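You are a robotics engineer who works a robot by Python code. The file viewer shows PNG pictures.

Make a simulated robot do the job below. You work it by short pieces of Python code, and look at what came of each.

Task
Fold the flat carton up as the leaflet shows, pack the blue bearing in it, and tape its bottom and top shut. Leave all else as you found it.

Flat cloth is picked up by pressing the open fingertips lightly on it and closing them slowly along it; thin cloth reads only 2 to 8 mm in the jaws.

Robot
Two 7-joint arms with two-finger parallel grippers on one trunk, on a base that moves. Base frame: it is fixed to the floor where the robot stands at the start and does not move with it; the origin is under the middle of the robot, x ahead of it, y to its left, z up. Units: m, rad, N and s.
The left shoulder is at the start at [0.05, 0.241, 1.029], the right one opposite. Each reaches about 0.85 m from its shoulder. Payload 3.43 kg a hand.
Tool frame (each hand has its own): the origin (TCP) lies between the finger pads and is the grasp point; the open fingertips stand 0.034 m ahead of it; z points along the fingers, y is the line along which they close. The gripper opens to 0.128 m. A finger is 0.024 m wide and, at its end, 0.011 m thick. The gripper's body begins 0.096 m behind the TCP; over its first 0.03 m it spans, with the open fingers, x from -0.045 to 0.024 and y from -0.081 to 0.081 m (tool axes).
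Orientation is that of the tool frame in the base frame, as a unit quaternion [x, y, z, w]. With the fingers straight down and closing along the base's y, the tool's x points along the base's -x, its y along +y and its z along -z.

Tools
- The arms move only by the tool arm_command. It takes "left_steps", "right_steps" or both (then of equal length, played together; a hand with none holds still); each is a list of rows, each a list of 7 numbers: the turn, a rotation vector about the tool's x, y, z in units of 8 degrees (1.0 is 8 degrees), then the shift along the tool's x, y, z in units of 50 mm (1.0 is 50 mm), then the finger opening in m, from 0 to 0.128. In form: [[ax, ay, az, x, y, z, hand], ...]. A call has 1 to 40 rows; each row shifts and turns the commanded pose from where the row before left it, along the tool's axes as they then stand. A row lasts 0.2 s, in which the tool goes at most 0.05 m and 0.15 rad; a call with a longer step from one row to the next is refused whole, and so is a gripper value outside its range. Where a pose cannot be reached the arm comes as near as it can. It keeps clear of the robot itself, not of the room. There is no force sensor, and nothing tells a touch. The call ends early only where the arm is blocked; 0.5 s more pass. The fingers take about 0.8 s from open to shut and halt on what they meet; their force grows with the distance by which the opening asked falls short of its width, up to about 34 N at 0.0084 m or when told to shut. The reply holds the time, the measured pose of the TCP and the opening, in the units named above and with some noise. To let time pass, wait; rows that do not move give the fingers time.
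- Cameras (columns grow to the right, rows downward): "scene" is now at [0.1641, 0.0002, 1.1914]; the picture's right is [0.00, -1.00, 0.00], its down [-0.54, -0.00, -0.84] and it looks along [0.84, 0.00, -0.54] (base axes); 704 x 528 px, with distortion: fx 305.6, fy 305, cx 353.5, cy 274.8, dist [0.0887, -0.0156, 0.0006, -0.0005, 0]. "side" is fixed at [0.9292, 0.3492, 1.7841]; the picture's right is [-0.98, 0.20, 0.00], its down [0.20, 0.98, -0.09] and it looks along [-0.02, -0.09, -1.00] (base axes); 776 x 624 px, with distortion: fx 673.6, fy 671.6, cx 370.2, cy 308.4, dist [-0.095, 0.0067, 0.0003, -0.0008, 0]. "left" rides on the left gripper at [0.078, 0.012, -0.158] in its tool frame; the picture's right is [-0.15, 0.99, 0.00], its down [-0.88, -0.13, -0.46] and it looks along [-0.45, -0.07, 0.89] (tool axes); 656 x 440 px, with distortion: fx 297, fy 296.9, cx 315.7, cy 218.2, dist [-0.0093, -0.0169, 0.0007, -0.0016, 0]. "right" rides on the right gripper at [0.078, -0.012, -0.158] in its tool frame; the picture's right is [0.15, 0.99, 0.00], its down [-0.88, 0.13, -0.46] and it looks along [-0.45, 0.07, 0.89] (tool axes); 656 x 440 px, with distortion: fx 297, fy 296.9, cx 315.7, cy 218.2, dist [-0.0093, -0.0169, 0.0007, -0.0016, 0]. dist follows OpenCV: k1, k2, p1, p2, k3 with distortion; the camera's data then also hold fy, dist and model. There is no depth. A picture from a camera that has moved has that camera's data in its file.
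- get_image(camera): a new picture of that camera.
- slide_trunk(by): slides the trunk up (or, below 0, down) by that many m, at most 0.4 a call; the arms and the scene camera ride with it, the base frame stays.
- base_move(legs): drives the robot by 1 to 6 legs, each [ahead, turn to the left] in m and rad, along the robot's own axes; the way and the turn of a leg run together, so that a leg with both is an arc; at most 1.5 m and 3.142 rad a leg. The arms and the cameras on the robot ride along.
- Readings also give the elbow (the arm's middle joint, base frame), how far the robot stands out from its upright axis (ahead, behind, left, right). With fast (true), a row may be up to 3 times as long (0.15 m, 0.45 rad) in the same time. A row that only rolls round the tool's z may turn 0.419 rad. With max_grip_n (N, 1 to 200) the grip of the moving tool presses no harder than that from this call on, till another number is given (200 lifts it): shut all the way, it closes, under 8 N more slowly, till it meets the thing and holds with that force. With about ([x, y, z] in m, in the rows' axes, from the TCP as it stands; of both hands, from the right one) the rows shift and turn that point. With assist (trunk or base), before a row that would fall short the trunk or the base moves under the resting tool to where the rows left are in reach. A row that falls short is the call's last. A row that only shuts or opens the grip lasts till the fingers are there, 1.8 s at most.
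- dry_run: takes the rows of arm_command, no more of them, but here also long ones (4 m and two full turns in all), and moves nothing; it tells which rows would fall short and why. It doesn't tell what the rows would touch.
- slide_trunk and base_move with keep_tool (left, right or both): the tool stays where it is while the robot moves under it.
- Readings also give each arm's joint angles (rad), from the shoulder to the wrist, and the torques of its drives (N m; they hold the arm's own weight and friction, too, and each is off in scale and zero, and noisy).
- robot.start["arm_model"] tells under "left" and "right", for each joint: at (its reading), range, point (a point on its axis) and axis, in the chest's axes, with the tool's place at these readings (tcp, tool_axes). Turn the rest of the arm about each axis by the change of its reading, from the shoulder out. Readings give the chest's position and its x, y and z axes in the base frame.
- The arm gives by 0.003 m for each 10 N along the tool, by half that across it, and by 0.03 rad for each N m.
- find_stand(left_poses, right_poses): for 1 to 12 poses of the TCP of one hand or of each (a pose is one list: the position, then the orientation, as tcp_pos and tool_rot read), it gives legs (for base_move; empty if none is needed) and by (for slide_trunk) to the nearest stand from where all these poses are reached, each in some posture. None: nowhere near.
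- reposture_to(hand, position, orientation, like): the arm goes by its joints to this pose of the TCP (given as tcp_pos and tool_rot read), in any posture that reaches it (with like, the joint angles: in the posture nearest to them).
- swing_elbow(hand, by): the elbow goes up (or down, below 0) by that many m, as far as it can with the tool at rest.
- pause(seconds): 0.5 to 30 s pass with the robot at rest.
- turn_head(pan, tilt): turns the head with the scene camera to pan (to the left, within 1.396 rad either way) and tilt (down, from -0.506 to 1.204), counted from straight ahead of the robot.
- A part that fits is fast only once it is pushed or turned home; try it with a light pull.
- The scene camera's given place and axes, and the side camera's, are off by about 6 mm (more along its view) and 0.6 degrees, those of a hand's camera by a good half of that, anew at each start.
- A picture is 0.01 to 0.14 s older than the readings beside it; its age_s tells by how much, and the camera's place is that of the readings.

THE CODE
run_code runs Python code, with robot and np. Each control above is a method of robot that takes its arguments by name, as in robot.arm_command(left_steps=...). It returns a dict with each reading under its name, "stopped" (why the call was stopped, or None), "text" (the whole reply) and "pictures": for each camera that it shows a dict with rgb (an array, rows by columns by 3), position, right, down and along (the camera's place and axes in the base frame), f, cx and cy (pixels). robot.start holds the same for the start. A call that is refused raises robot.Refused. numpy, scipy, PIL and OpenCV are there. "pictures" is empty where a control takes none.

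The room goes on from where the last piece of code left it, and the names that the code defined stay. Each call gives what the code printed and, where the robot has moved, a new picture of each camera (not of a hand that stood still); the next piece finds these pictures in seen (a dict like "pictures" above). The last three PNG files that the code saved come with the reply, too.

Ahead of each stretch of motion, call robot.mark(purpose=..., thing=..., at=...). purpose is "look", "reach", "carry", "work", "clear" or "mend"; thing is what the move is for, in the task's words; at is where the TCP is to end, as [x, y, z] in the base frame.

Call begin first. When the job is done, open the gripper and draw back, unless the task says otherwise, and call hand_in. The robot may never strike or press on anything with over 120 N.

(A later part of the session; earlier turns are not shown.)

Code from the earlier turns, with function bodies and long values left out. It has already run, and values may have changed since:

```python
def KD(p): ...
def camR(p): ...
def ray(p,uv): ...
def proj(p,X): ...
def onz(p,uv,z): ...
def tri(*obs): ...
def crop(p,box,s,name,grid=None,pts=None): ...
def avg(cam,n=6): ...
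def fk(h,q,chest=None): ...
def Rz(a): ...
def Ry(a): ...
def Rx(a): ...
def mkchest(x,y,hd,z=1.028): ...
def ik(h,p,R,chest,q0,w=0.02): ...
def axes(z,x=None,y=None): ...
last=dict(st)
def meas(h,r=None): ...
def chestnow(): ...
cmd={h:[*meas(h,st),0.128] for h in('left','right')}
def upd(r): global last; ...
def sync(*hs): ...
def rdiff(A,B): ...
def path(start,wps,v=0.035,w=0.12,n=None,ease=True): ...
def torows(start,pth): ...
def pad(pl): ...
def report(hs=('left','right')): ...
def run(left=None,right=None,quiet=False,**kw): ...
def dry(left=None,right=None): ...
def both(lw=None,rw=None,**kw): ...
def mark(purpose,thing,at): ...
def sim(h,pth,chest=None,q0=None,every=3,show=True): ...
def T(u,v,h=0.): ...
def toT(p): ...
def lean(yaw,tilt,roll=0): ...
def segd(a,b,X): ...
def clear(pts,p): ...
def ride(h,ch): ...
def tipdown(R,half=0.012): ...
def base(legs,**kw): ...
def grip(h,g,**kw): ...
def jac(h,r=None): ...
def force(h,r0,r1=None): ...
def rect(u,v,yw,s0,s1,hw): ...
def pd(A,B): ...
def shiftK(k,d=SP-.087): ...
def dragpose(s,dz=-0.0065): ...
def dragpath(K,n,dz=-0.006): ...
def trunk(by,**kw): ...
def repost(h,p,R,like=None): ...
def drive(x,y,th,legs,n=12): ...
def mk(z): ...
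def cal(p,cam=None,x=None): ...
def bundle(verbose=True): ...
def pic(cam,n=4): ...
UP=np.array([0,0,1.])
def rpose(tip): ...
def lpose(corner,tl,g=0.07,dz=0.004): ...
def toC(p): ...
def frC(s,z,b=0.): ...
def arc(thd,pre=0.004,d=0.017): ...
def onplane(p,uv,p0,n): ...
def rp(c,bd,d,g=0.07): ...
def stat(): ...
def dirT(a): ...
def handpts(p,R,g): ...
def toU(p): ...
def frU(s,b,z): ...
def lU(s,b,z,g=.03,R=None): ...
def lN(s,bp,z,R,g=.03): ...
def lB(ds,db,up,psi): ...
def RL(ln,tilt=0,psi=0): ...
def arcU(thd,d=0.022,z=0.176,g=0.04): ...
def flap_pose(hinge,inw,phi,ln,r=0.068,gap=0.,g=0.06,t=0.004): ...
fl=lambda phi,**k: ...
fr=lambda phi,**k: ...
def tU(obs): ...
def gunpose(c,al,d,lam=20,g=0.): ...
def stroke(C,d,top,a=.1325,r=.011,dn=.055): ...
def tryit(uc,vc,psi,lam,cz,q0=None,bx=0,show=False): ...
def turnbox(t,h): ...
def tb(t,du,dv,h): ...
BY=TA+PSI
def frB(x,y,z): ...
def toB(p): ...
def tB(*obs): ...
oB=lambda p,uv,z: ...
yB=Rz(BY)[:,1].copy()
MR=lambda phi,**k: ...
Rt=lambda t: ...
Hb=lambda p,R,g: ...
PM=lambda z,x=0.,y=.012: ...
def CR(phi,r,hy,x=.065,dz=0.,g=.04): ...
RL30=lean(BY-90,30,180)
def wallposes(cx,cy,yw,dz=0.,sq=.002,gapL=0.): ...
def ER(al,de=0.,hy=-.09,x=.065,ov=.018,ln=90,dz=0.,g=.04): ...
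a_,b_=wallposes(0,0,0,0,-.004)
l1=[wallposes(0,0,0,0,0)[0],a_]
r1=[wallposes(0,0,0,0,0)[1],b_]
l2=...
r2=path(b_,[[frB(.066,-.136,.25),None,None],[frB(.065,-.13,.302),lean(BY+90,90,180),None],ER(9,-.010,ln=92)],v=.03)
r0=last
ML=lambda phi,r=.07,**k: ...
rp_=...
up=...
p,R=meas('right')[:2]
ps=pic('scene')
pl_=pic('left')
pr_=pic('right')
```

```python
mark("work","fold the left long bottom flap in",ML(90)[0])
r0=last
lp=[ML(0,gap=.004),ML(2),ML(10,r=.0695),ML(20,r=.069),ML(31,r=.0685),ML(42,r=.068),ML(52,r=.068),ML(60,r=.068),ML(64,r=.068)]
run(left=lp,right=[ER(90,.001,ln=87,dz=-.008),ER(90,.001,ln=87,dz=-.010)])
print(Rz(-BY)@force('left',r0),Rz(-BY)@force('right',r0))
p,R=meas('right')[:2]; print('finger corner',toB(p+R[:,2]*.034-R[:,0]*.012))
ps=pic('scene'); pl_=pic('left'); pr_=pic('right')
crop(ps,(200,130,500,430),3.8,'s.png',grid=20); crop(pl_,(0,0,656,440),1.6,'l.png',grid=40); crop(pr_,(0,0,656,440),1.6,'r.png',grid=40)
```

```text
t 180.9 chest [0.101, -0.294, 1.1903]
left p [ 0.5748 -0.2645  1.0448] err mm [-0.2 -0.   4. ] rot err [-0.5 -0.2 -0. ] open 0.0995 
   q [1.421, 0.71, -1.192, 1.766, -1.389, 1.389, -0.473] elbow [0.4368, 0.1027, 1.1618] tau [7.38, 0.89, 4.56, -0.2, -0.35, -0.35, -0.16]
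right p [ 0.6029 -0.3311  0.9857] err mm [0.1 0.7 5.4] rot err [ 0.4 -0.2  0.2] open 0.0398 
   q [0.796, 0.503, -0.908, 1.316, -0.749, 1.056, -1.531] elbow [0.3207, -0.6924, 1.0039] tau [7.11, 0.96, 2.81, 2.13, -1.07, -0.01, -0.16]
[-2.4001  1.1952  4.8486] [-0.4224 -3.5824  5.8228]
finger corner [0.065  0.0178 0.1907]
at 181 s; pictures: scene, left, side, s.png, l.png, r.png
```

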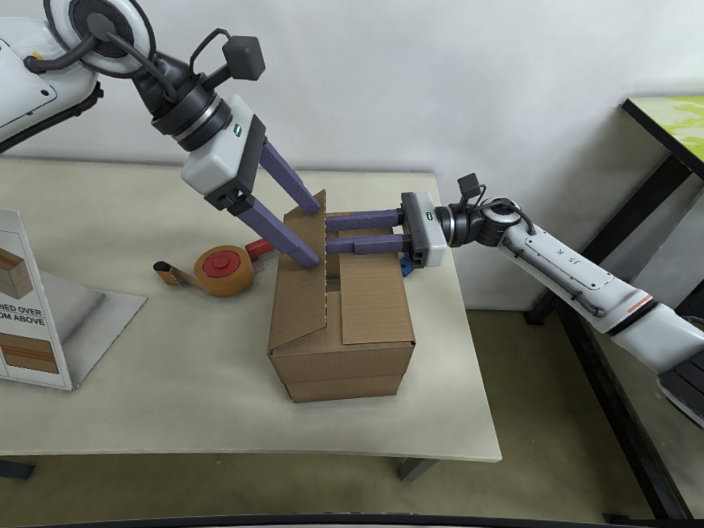

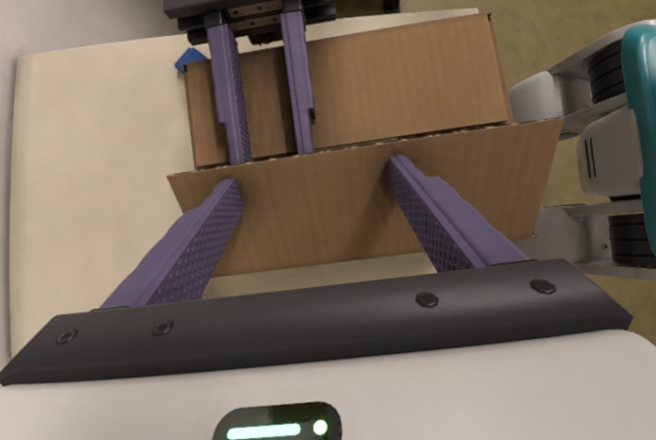

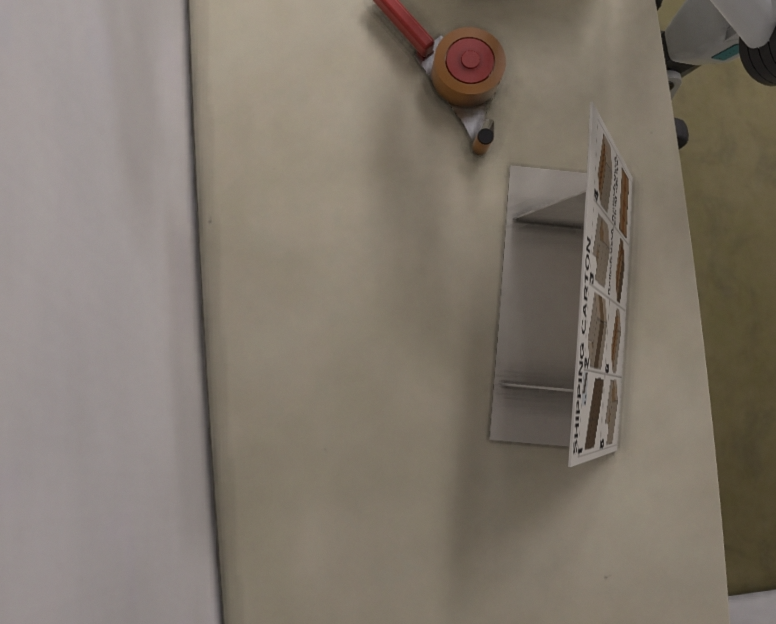

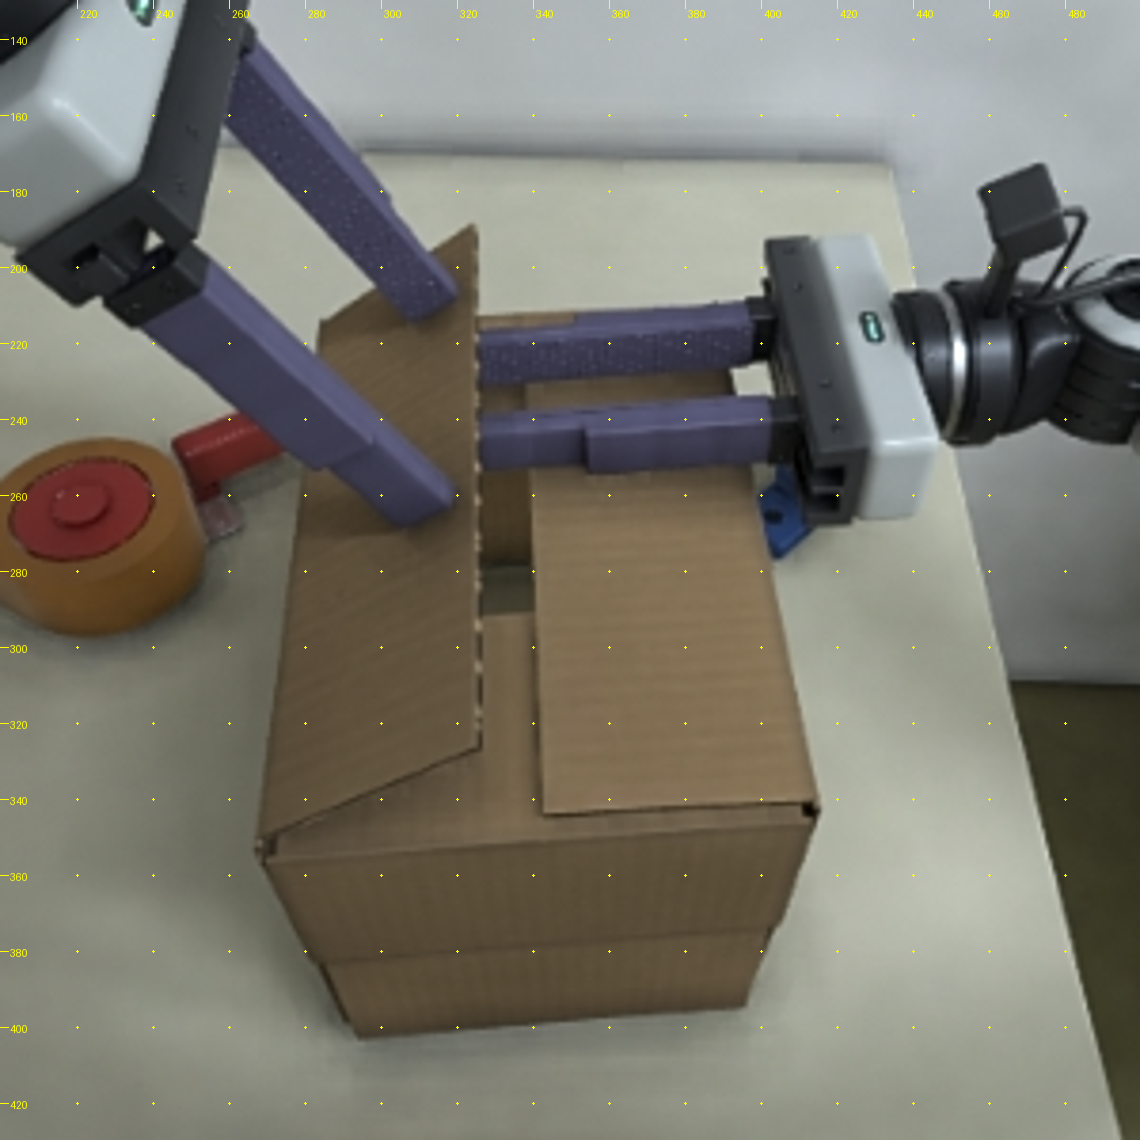

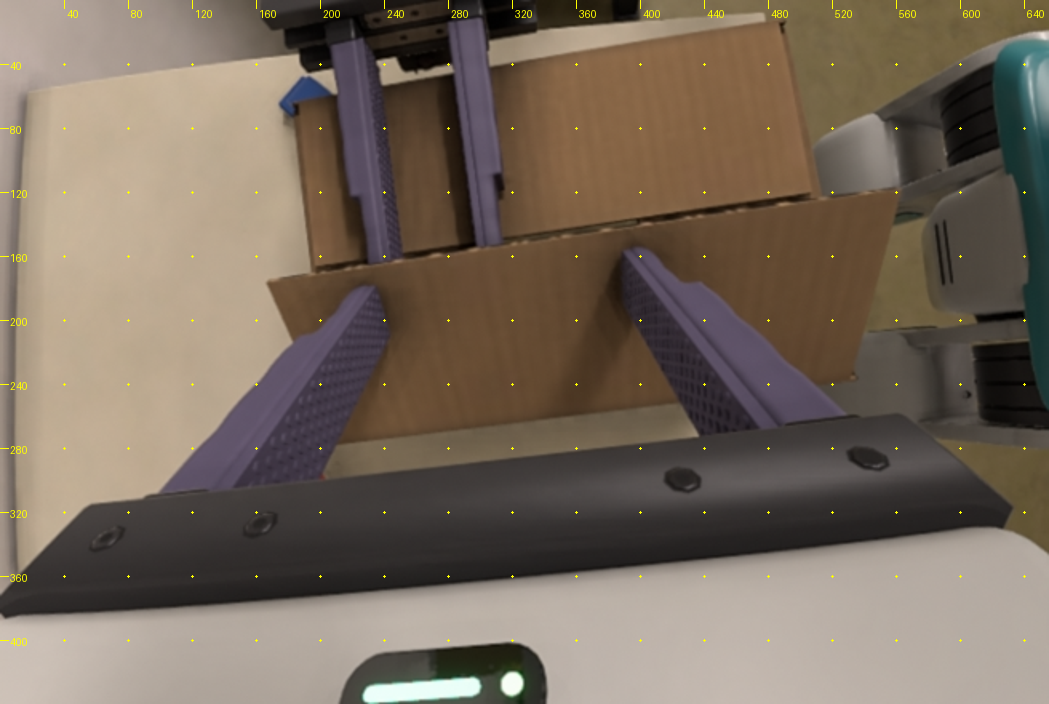

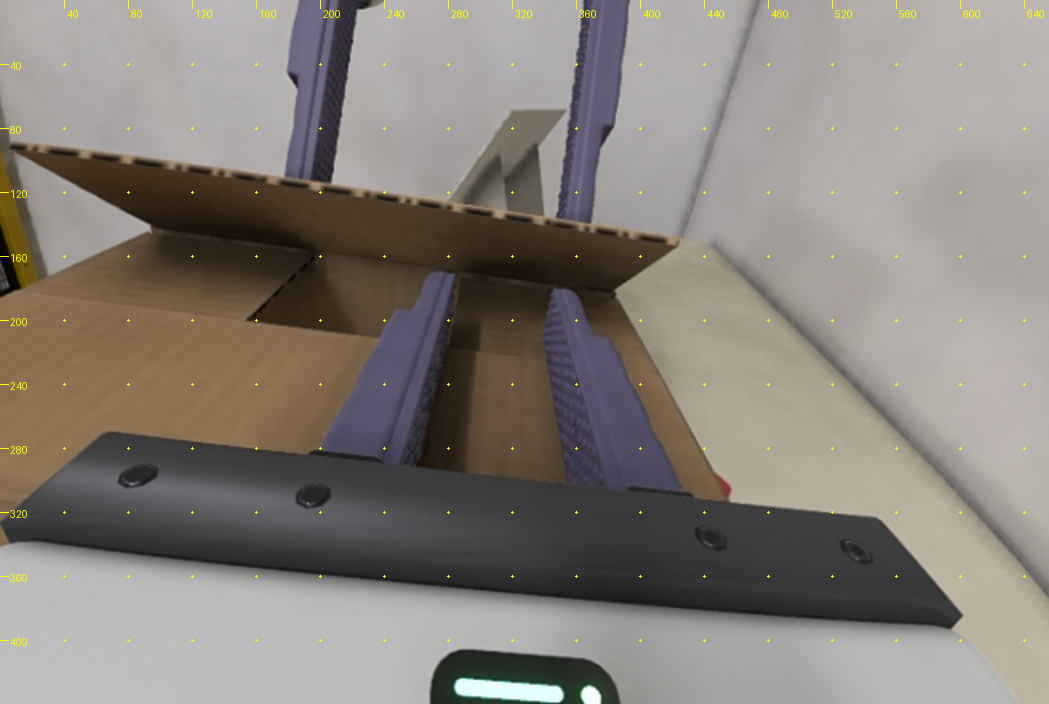

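```python
def HR(ytip,z,x=.06,g=.02,ln=87):
    "right fingers flat on the top, lower tip corner at (ytip,z)"
    R=lean(BY+90,ln,180); return [frB(x,ytip,z)+R[:,0]*.012-R[:,2]*.034,R,g]
def MLz(phi,dz,g=.1,r=.068):
    p,R,_=ML(phi,r=r); return [p+UP*dz,R,g]
p,R,_=cmd['right']; print(toB(p+R[:,2]*.034-R[:,0]*.012))
rp_=[HR(.017,.191,.065,.04),HR(.008,.192,.064,.034),HR(-.005,.192,.062,.026),HR(-.014,.191),HR(-.015,.190)]
lp=[cmd['left']]*3+[MLz(67,0),MLz(73,-.001,.104),MLz(81,-.004,.108),MLz(88,-.008,.108),MLz(90,-.012,.108),MLz(90,-.014,.108)]
run(left=lp,right=rp_)
print(Rz(-BY)@force('left',r0),Rz(-BY)@force('right',r0))
for h in('left','right'):
    p,R=meas(h)[:2]; print(h,'finger corner',toB(p+R[:,2]*.034-R[:,0]*.012))
ps=pic('scene'); pl_=pic('left'); pr_=pic('right')
crop(ps,(200,130,500,430),3.8,'s.png',grid=20); crop(pl_,(0,0,656,440),1.6,'l.png',grid=40); crop(pr_,(0,0,656,440),1.6,'r.png',grid=40)
```

```text
[0.065  0.017  0.1851]
t 182.8 chest [0.0995, -0.2938, 1.1899]
left p [ 0.5751 -0.274   1.0214] err mm [ 0.4 -0.5 18.7] rot err [-1.5  0.3  0. ] open 0.1073 
   q [1.372, 0.693, -1.211, 1.758, -1.421, 1.34, -0.482] elbow [0.4371, 0.1004, 1.1471] tau [-0.1, 2.59, -6.68, -1.1, -3.44, 2.09, -0.35]
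right p [ 0.5954 -0.3624  0.9859] err mm [-1.3  1.2  0.6] rot err [-0.2 -0.1 -0.1] open 0.0206 
   q [0.777, 0.572, -0.88, 1.344, -0.731, 1.094, -1.532] elbow [0.3099, -0.7113, 1.0085] tau [9.05, 1.23, 6.99, 4.8, 1.53, 0.79, -0.12]
[-7.9349  0.1372 30.1338] [ 4.0829  1.9882 -4.7824]
left finger corner [0.0352 0.0329 0.2046]
right finger corner [ 0.0587 -0.0139  0.1905]
at 183 s; pictures: scene, right, left, side, s.png, l.png, r.png
```

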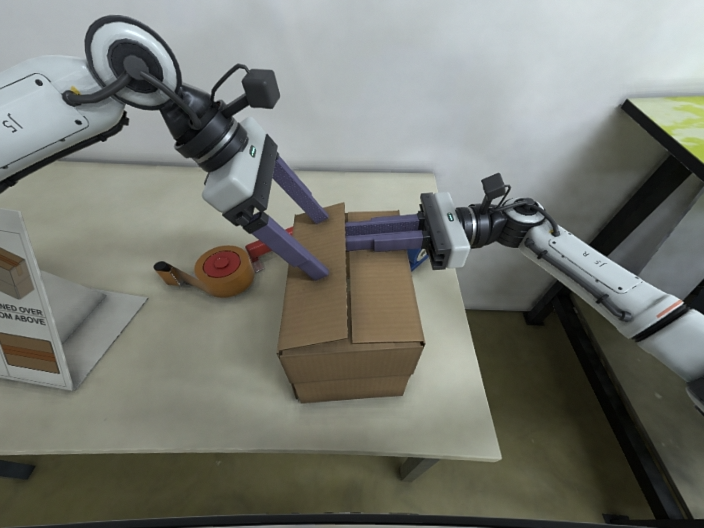

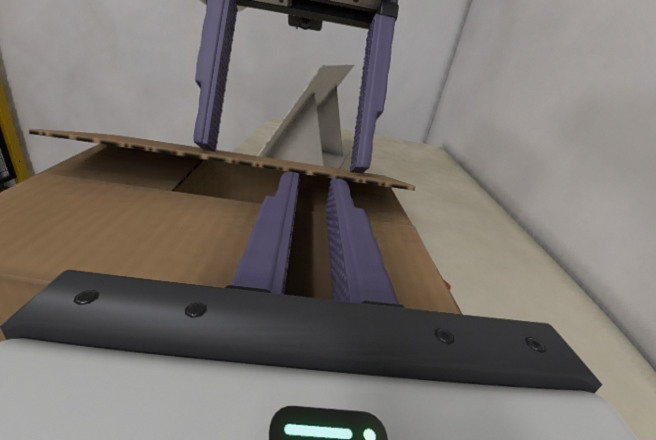

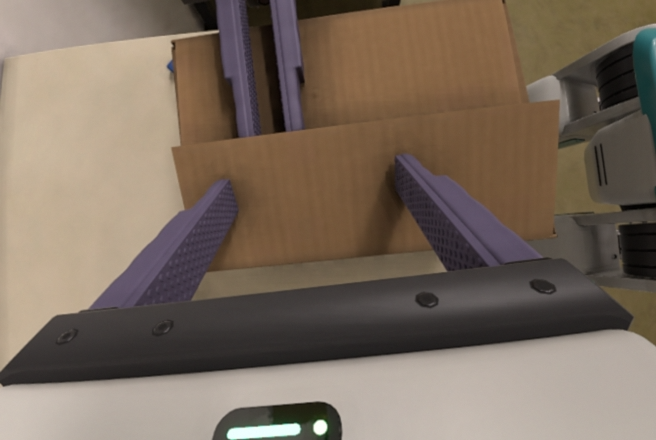

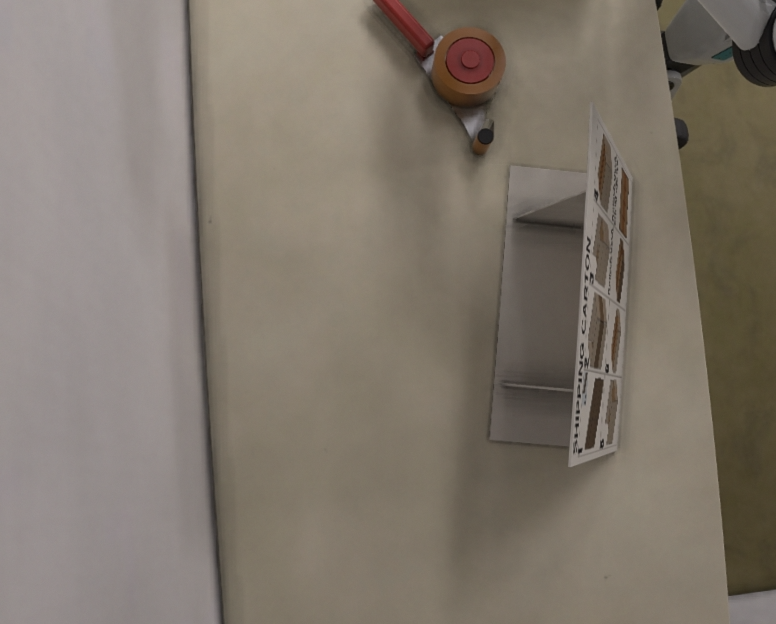

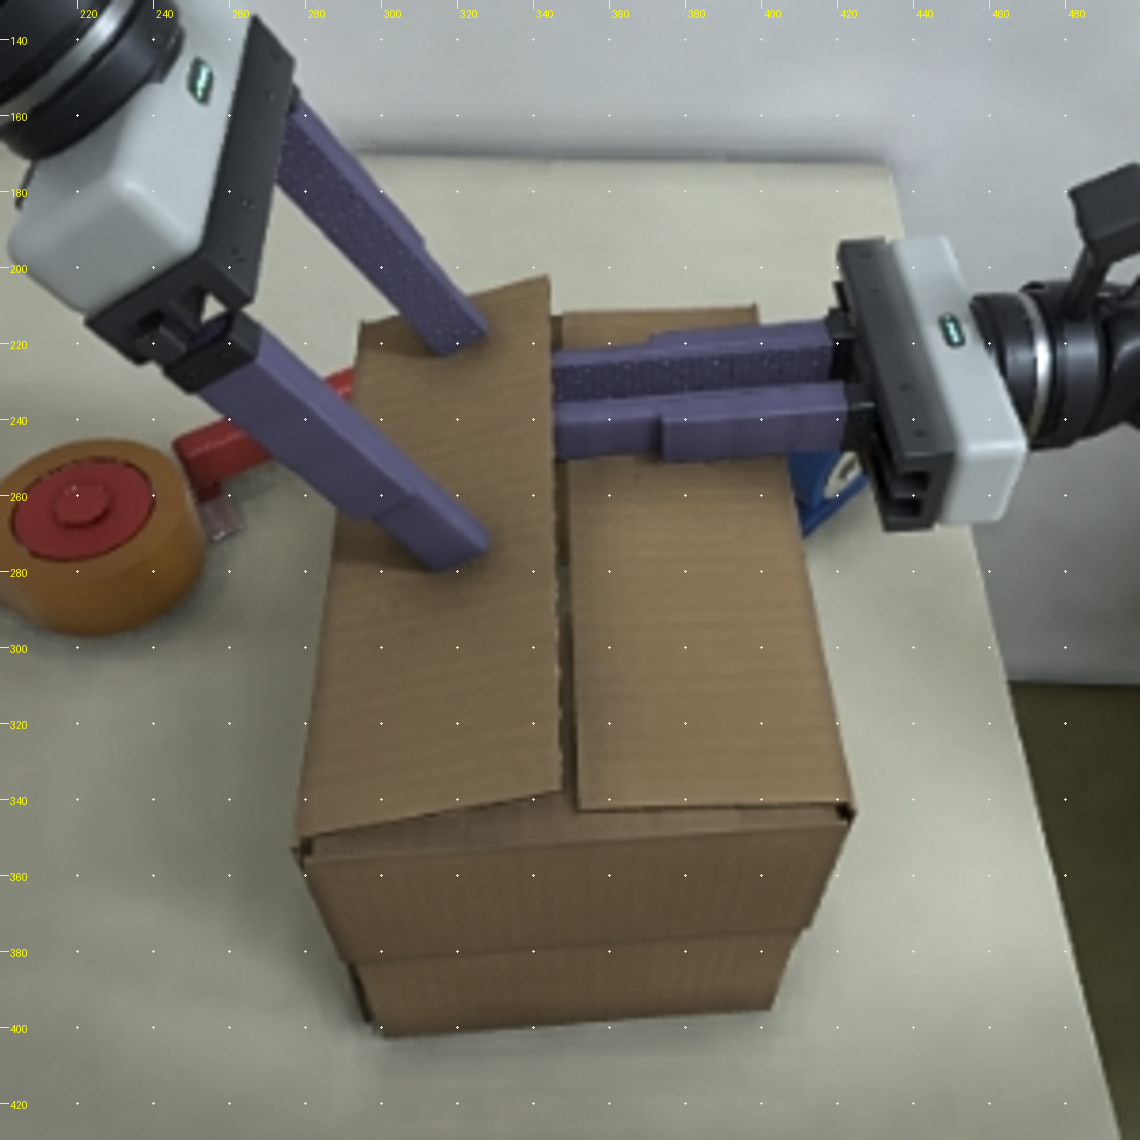

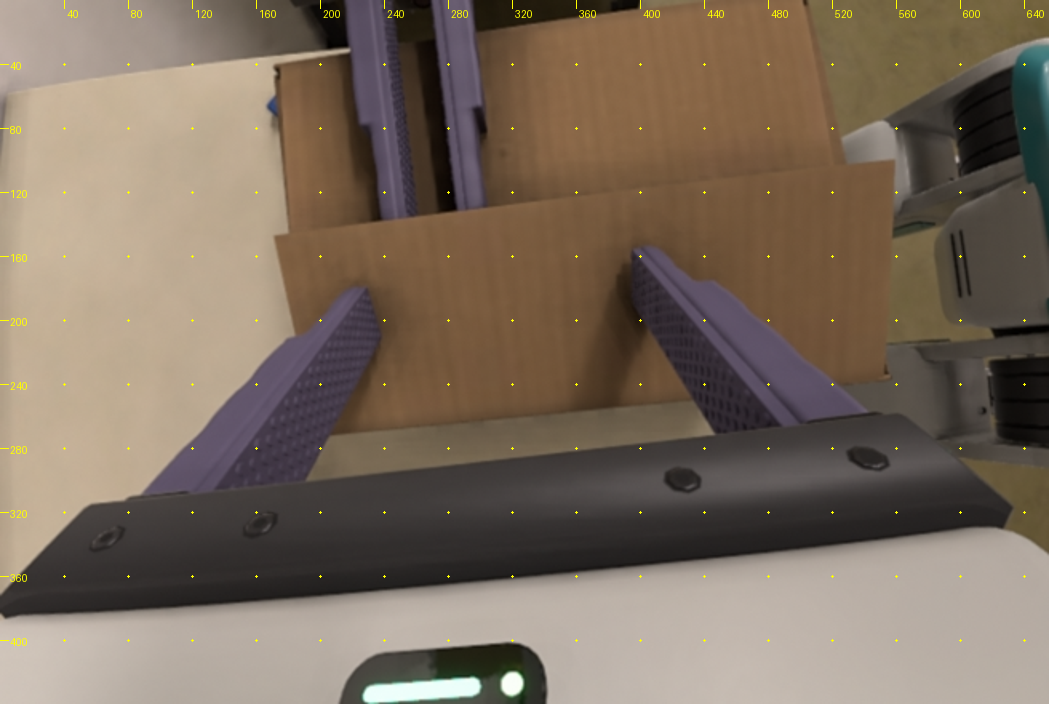

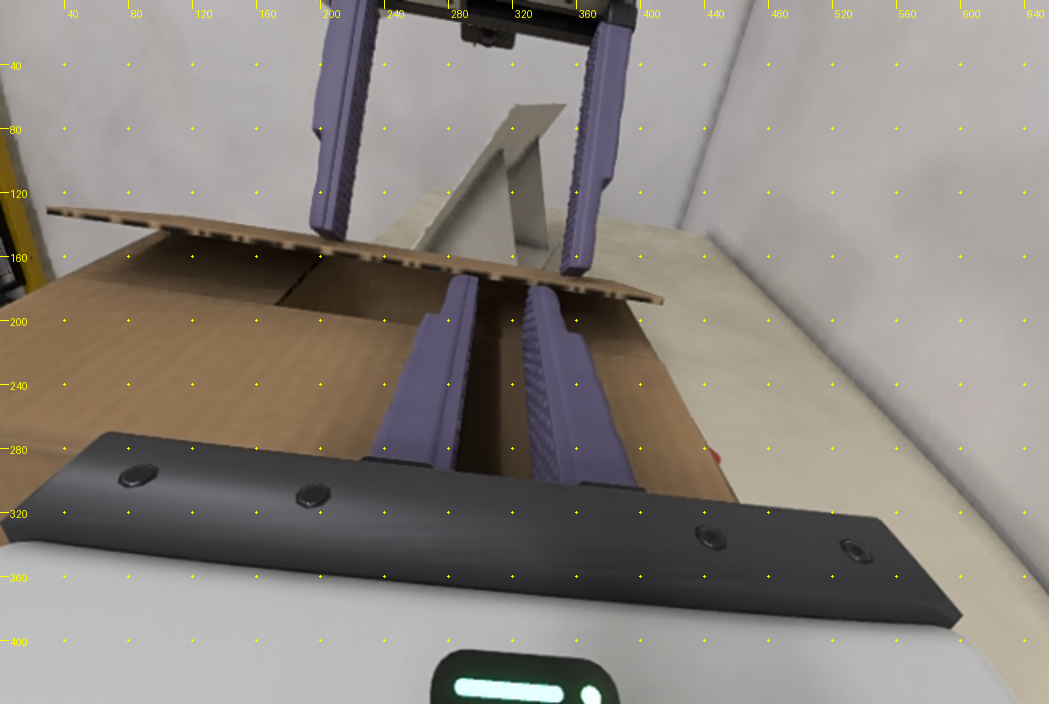

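```python
print('near wall top L,R',oB(ps,(276.5,353),.193),oB(ps,(425,343),.193))
print('A edge near, far',oB(ps,(352,342.5),.192),oB(ps,(347.5,211.5),.192))
print('B tip near',tB((ps,(347,337.5)),(pl_,(558.5,100)),(pr_,(29,130))),'far',tB((ps,(344,202)),(pl_,(171.5,147.5)),(pr_,(414.5,186))))
print('bottom',oB(ps,(301,402.5),.002),oB(ps,(402.5,395),.002),oB(ps,(296,398.5),.0))
```

```text
near wall top L,R [-0.1308  0.0789  0.193 ] [-0.1278 -0.1055  0.193 ]
A edge near, far [-0.122 -0.014  0.192] [ 0.132  -0.0196  0.192 ]
B tip near (array([-0.1292, -0.0087,  0.2196]), [0.001, 0.0005, 0.0006]) far (array([ 0.1261, -0.0148,  0.2199]), [0.0021, 0.0022, 0.0003])
bottom [-0.1331  0.073   0.002 ] [-0.1307 -0.1006  0.002 ] [-0.1255  0.0821  0.    ]
at 183 s; pictures: none, as the robot has not moved
```

```python
def HL_(y,z,x=.035,g=.108):
    "left fingers' lower tip corner at (y,z)"
    return [frB(x,y,z)+RL30[:,0]*.012-RL30[:,2]*.034,RL30,g]
p,R,_=cmd['left']; print(toB(p+R[:,2]*.034-R[:,0]*.012))
lp=[HL_(.0335,.194),HL_(.034,.1995),HL_(.034,.1995),HL_(.034,.1995),HL_(.034,.1995),HL_(.033,.194),HL_(.032,.187),HL_(.032,.183)]
rp_=[HR(-.015,.1905),HR(-.018,.191),HR(-.027,.191),HR(-.034,.191),HR(-.035,.191)]
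run(left=lp,right=rp_)
print(Rz(-BY)@force('left',r0),Rz(-BY)@force('right',r0))
for h in('left','right'):
    p,R=meas(h)[:2]; print(h,'finger corner',toB(p+R[:,2]*.034-R[:,0]*.012))
ps=pic('scene'); pl_=pic('left'); pr_=pic('right')
crop(ps,(200,130,500,430),3.8,'s.png',grid=20); crop(pl_,(0,0,656,440),1.6,'l.png',grid=40); crop(pr_,(0,0,656,440),1.6,'r.png',grid=40)
```

```text
[0.035  0.0344 0.1857]
t 184.7 chest [0.1009, -0.2942, 1.1902]
left p [ 0.5744 -0.2771  1.0078] err mm [-0.3 -1.2  7.9] rot err [-0.6 -0.1  0.1] open 0.1073 
   q [1.358, 0.688, -1.225, 1.768, -1.454, 1.328, -0.475] elbow [0.4372, 0.1004, 1.1457] tau [4.7, 1.72, 0.96, 0.39, -0.89, 0.58, -0.19]
right p [ 0.5943 -0.3817  0.9882] err mm [-1.7  1.9  1.9] rot err [ 0.1 -0.3  0. ] open 0.0206 
   q [0.77, 0.604, -0.86, 1.337, -0.712, 1.138, -1.546] elbow [0.3025, -0.7195, 1.0085] tau [8.19, 1.83, 6.0, 3.15, 0.5, -0.04, -0.1]
[-2.113   0.4045 12.3504] [ 0.2993  0.6475 -0.4155]
left finger corner [0.0348 0.0304 0.1909]
right finger corner [ 0.0583 -0.0331  0.193 ]
at 185 s; pictures: scene, right, left, side, s.png, l.png, r.png
```

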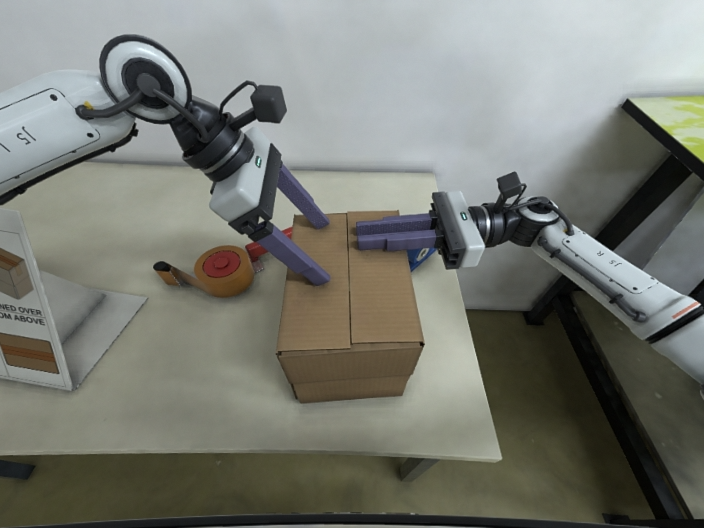

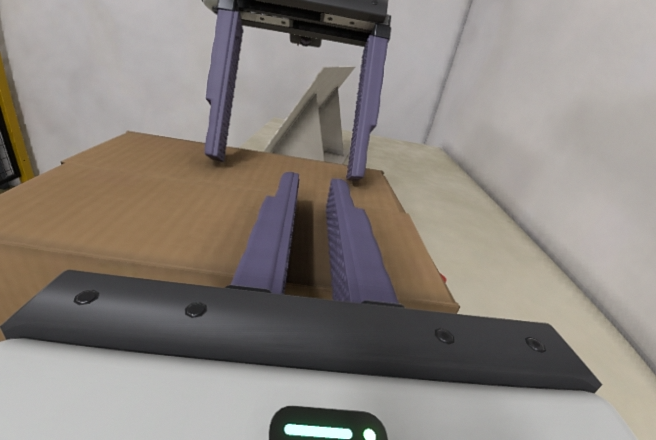

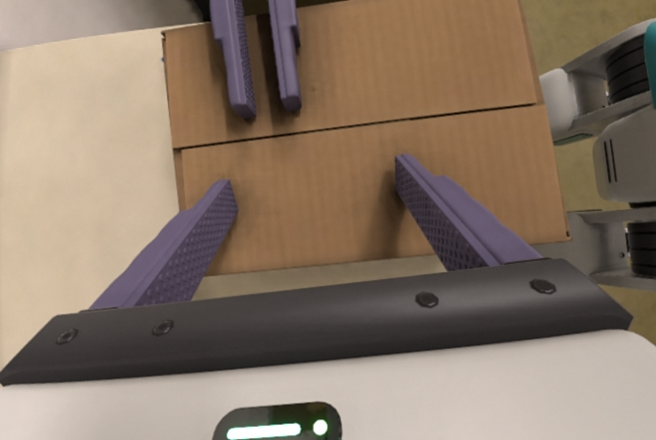

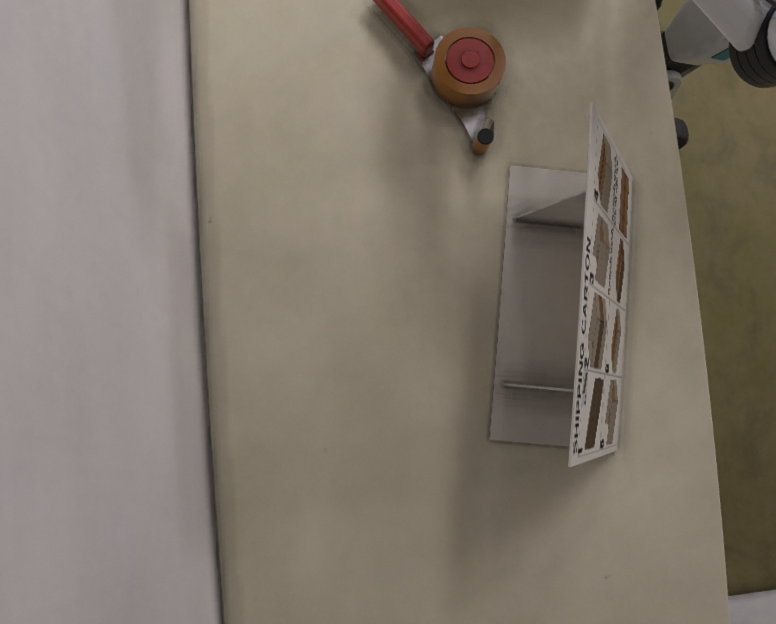

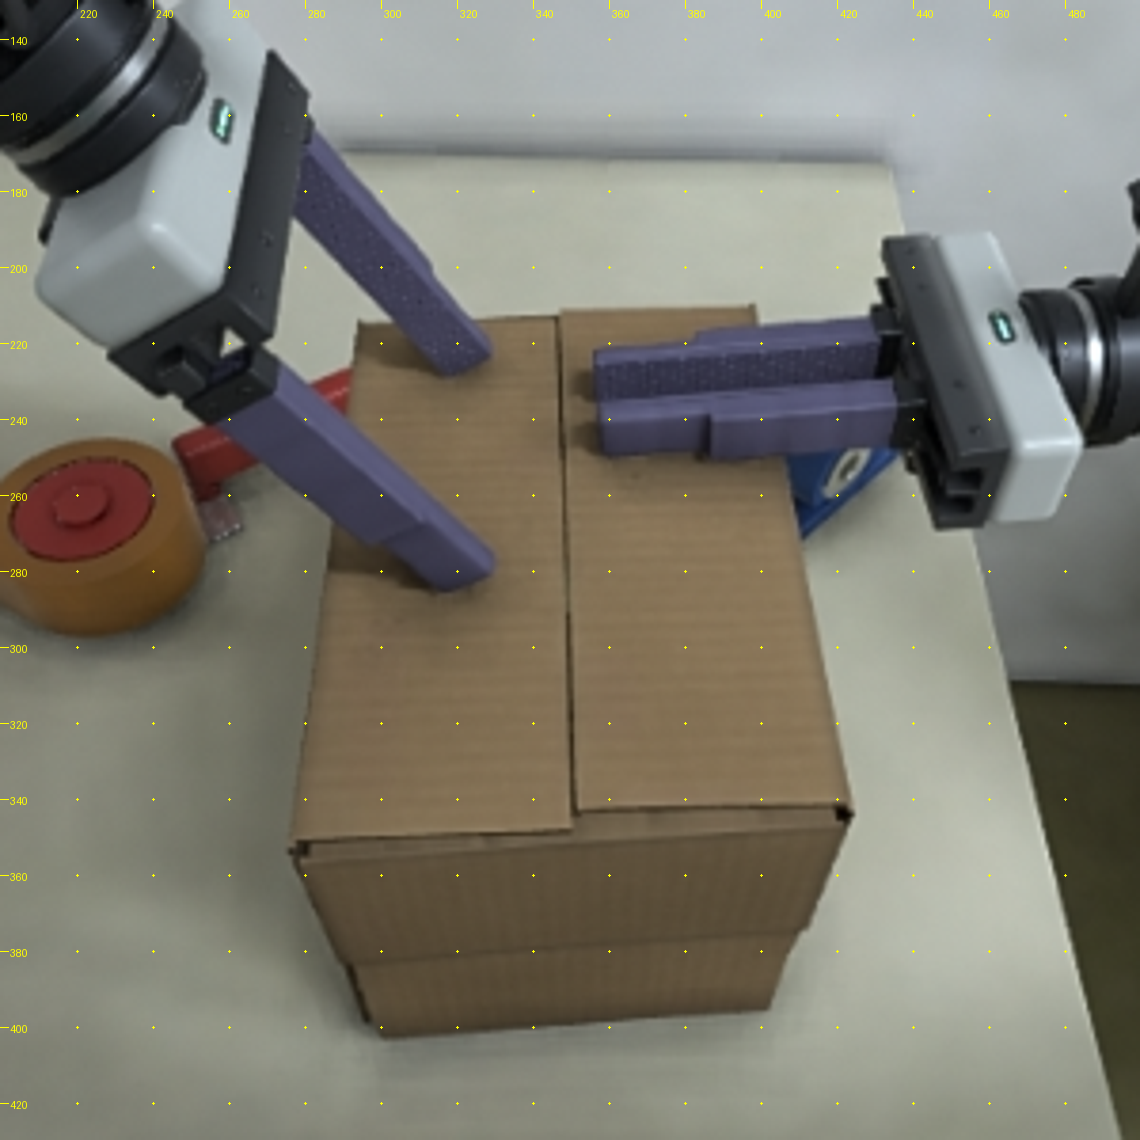

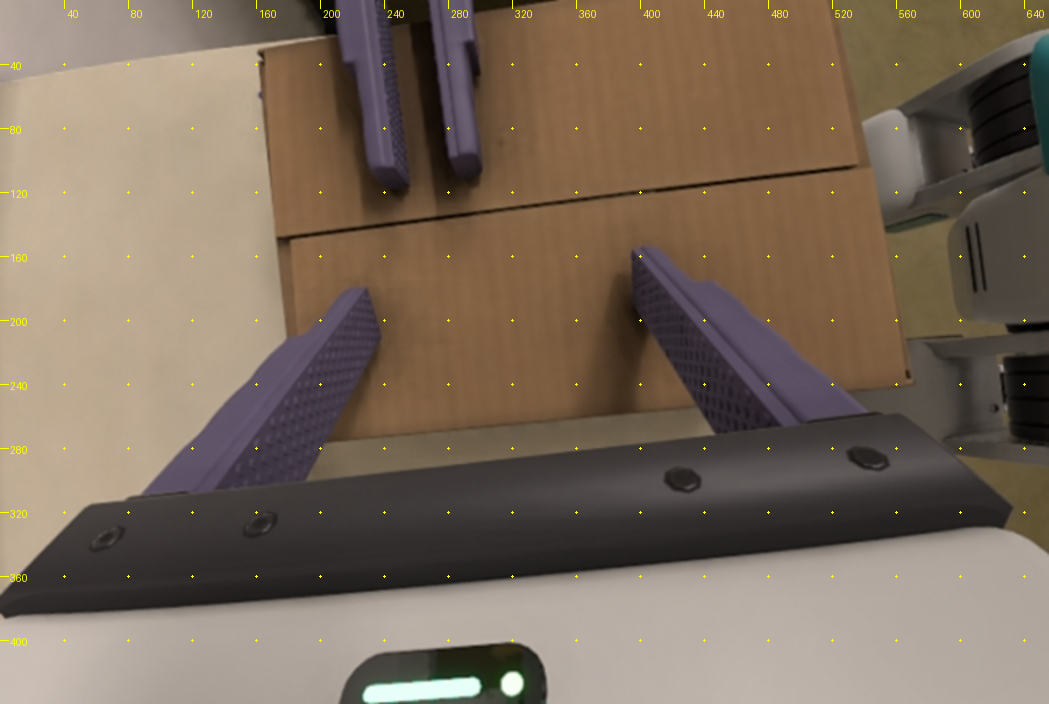

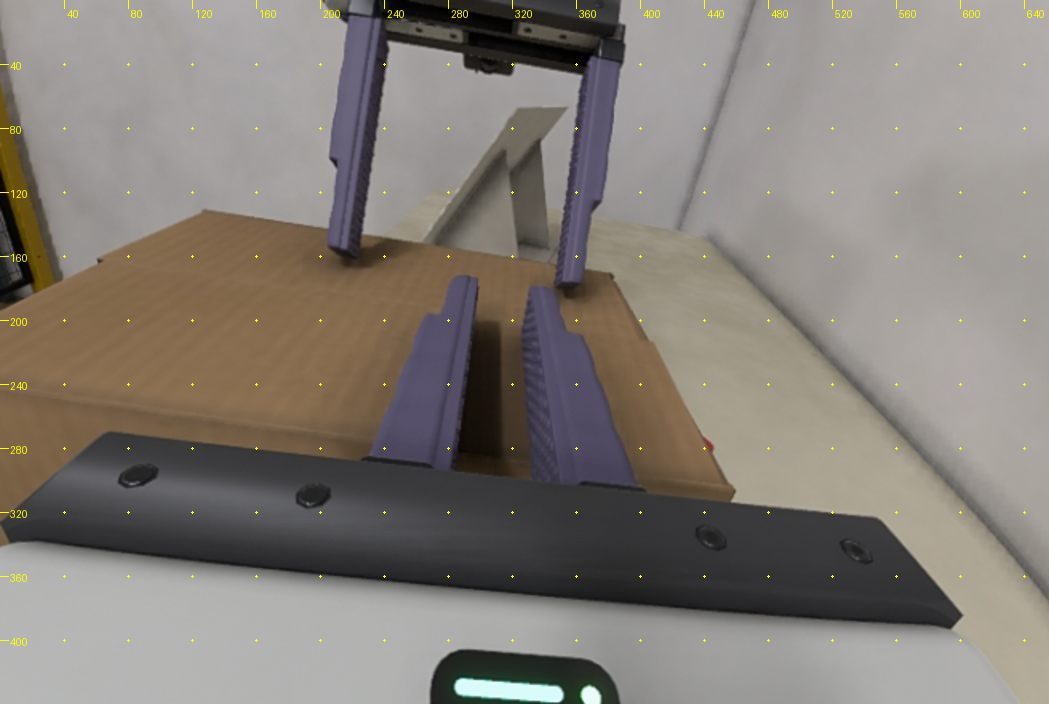

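```python
mark("work","hold both long bottom flaps down across the seam",HR(.004,.182)[0])
lp=[HL_(.032,.182,x=.037),HL_(.032,.182,x=.040)]
rp_=[HR(-.035,.187,x=.058),HR(-.035,.187,x=.056),HR(-.032,.192,x=.056),HR(-.022,.193,x=.056),HR(-.01,.193,x=.056),HR(.0,.193,x=.056),HR(.004,.189,x=.056),HR(.004,.182,x=.056)]
run(left=lp,right=rp_)
print(Rz(-BY)@force('left',r0),Rz(-BY)@force('right',r0))
for h in('left','right'):
    p,R=meas(h)[:2]; print(h,'finger corner',toB(p+R[:,2]*.034-R[:,0]*.012))
ps=pic('scene'); pl_=pic('left'); pr_=pic('right'); pd_=pic('side')
crop(ps,(200,130,500,430),3.8,'s.png',grid=20); crop(pl_,(0,0,656,440),1.6,'l.png',grid=40); crop(pd_,(350,0,560,180),5,'d.png',grid=20)
```

```text
t 186.6 chest [0.0986, -0.2944, 1.1898]
left p [ 0.5772 -0.2753  1.0089] err mm [-2.5  0.8 10. ] rot err [-0.3 -0.   0. ] open 0.1074 
   q [1.358, 0.681, -1.225, 1.745, -1.449, 1.335, -0.49] elbow [0.4405, 0.0943, 1.1463] tau [5.73, 0.73, 1.08, -0.91, -1.83, -0.2, -0.17]
right p [ 0.5914 -0.3455  0.9853] err mm [-1.9 -1.   8. ] rot err [ 0.6 -0.2 -0.1] open 0.0207 
   q [0.763, 0.543, -0.883, 1.361, -0.745, 1.063, -1.529] elbow [0.3098, -0.7064, 1.003] tau [5.14, 1.19, 0.49, 1.26, -2.74, -0.04, -0.14]
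[-7.008   3.0803 13.5333] [-1.1332 -5.8849 12.4045]
left finger corner [0.0375 0.0325 0.192 ]
right finger corner [0.0542 0.0031 0.1904]
at 187 s; pictures: scene, right, left, side, s.png, l.png, d.png
```

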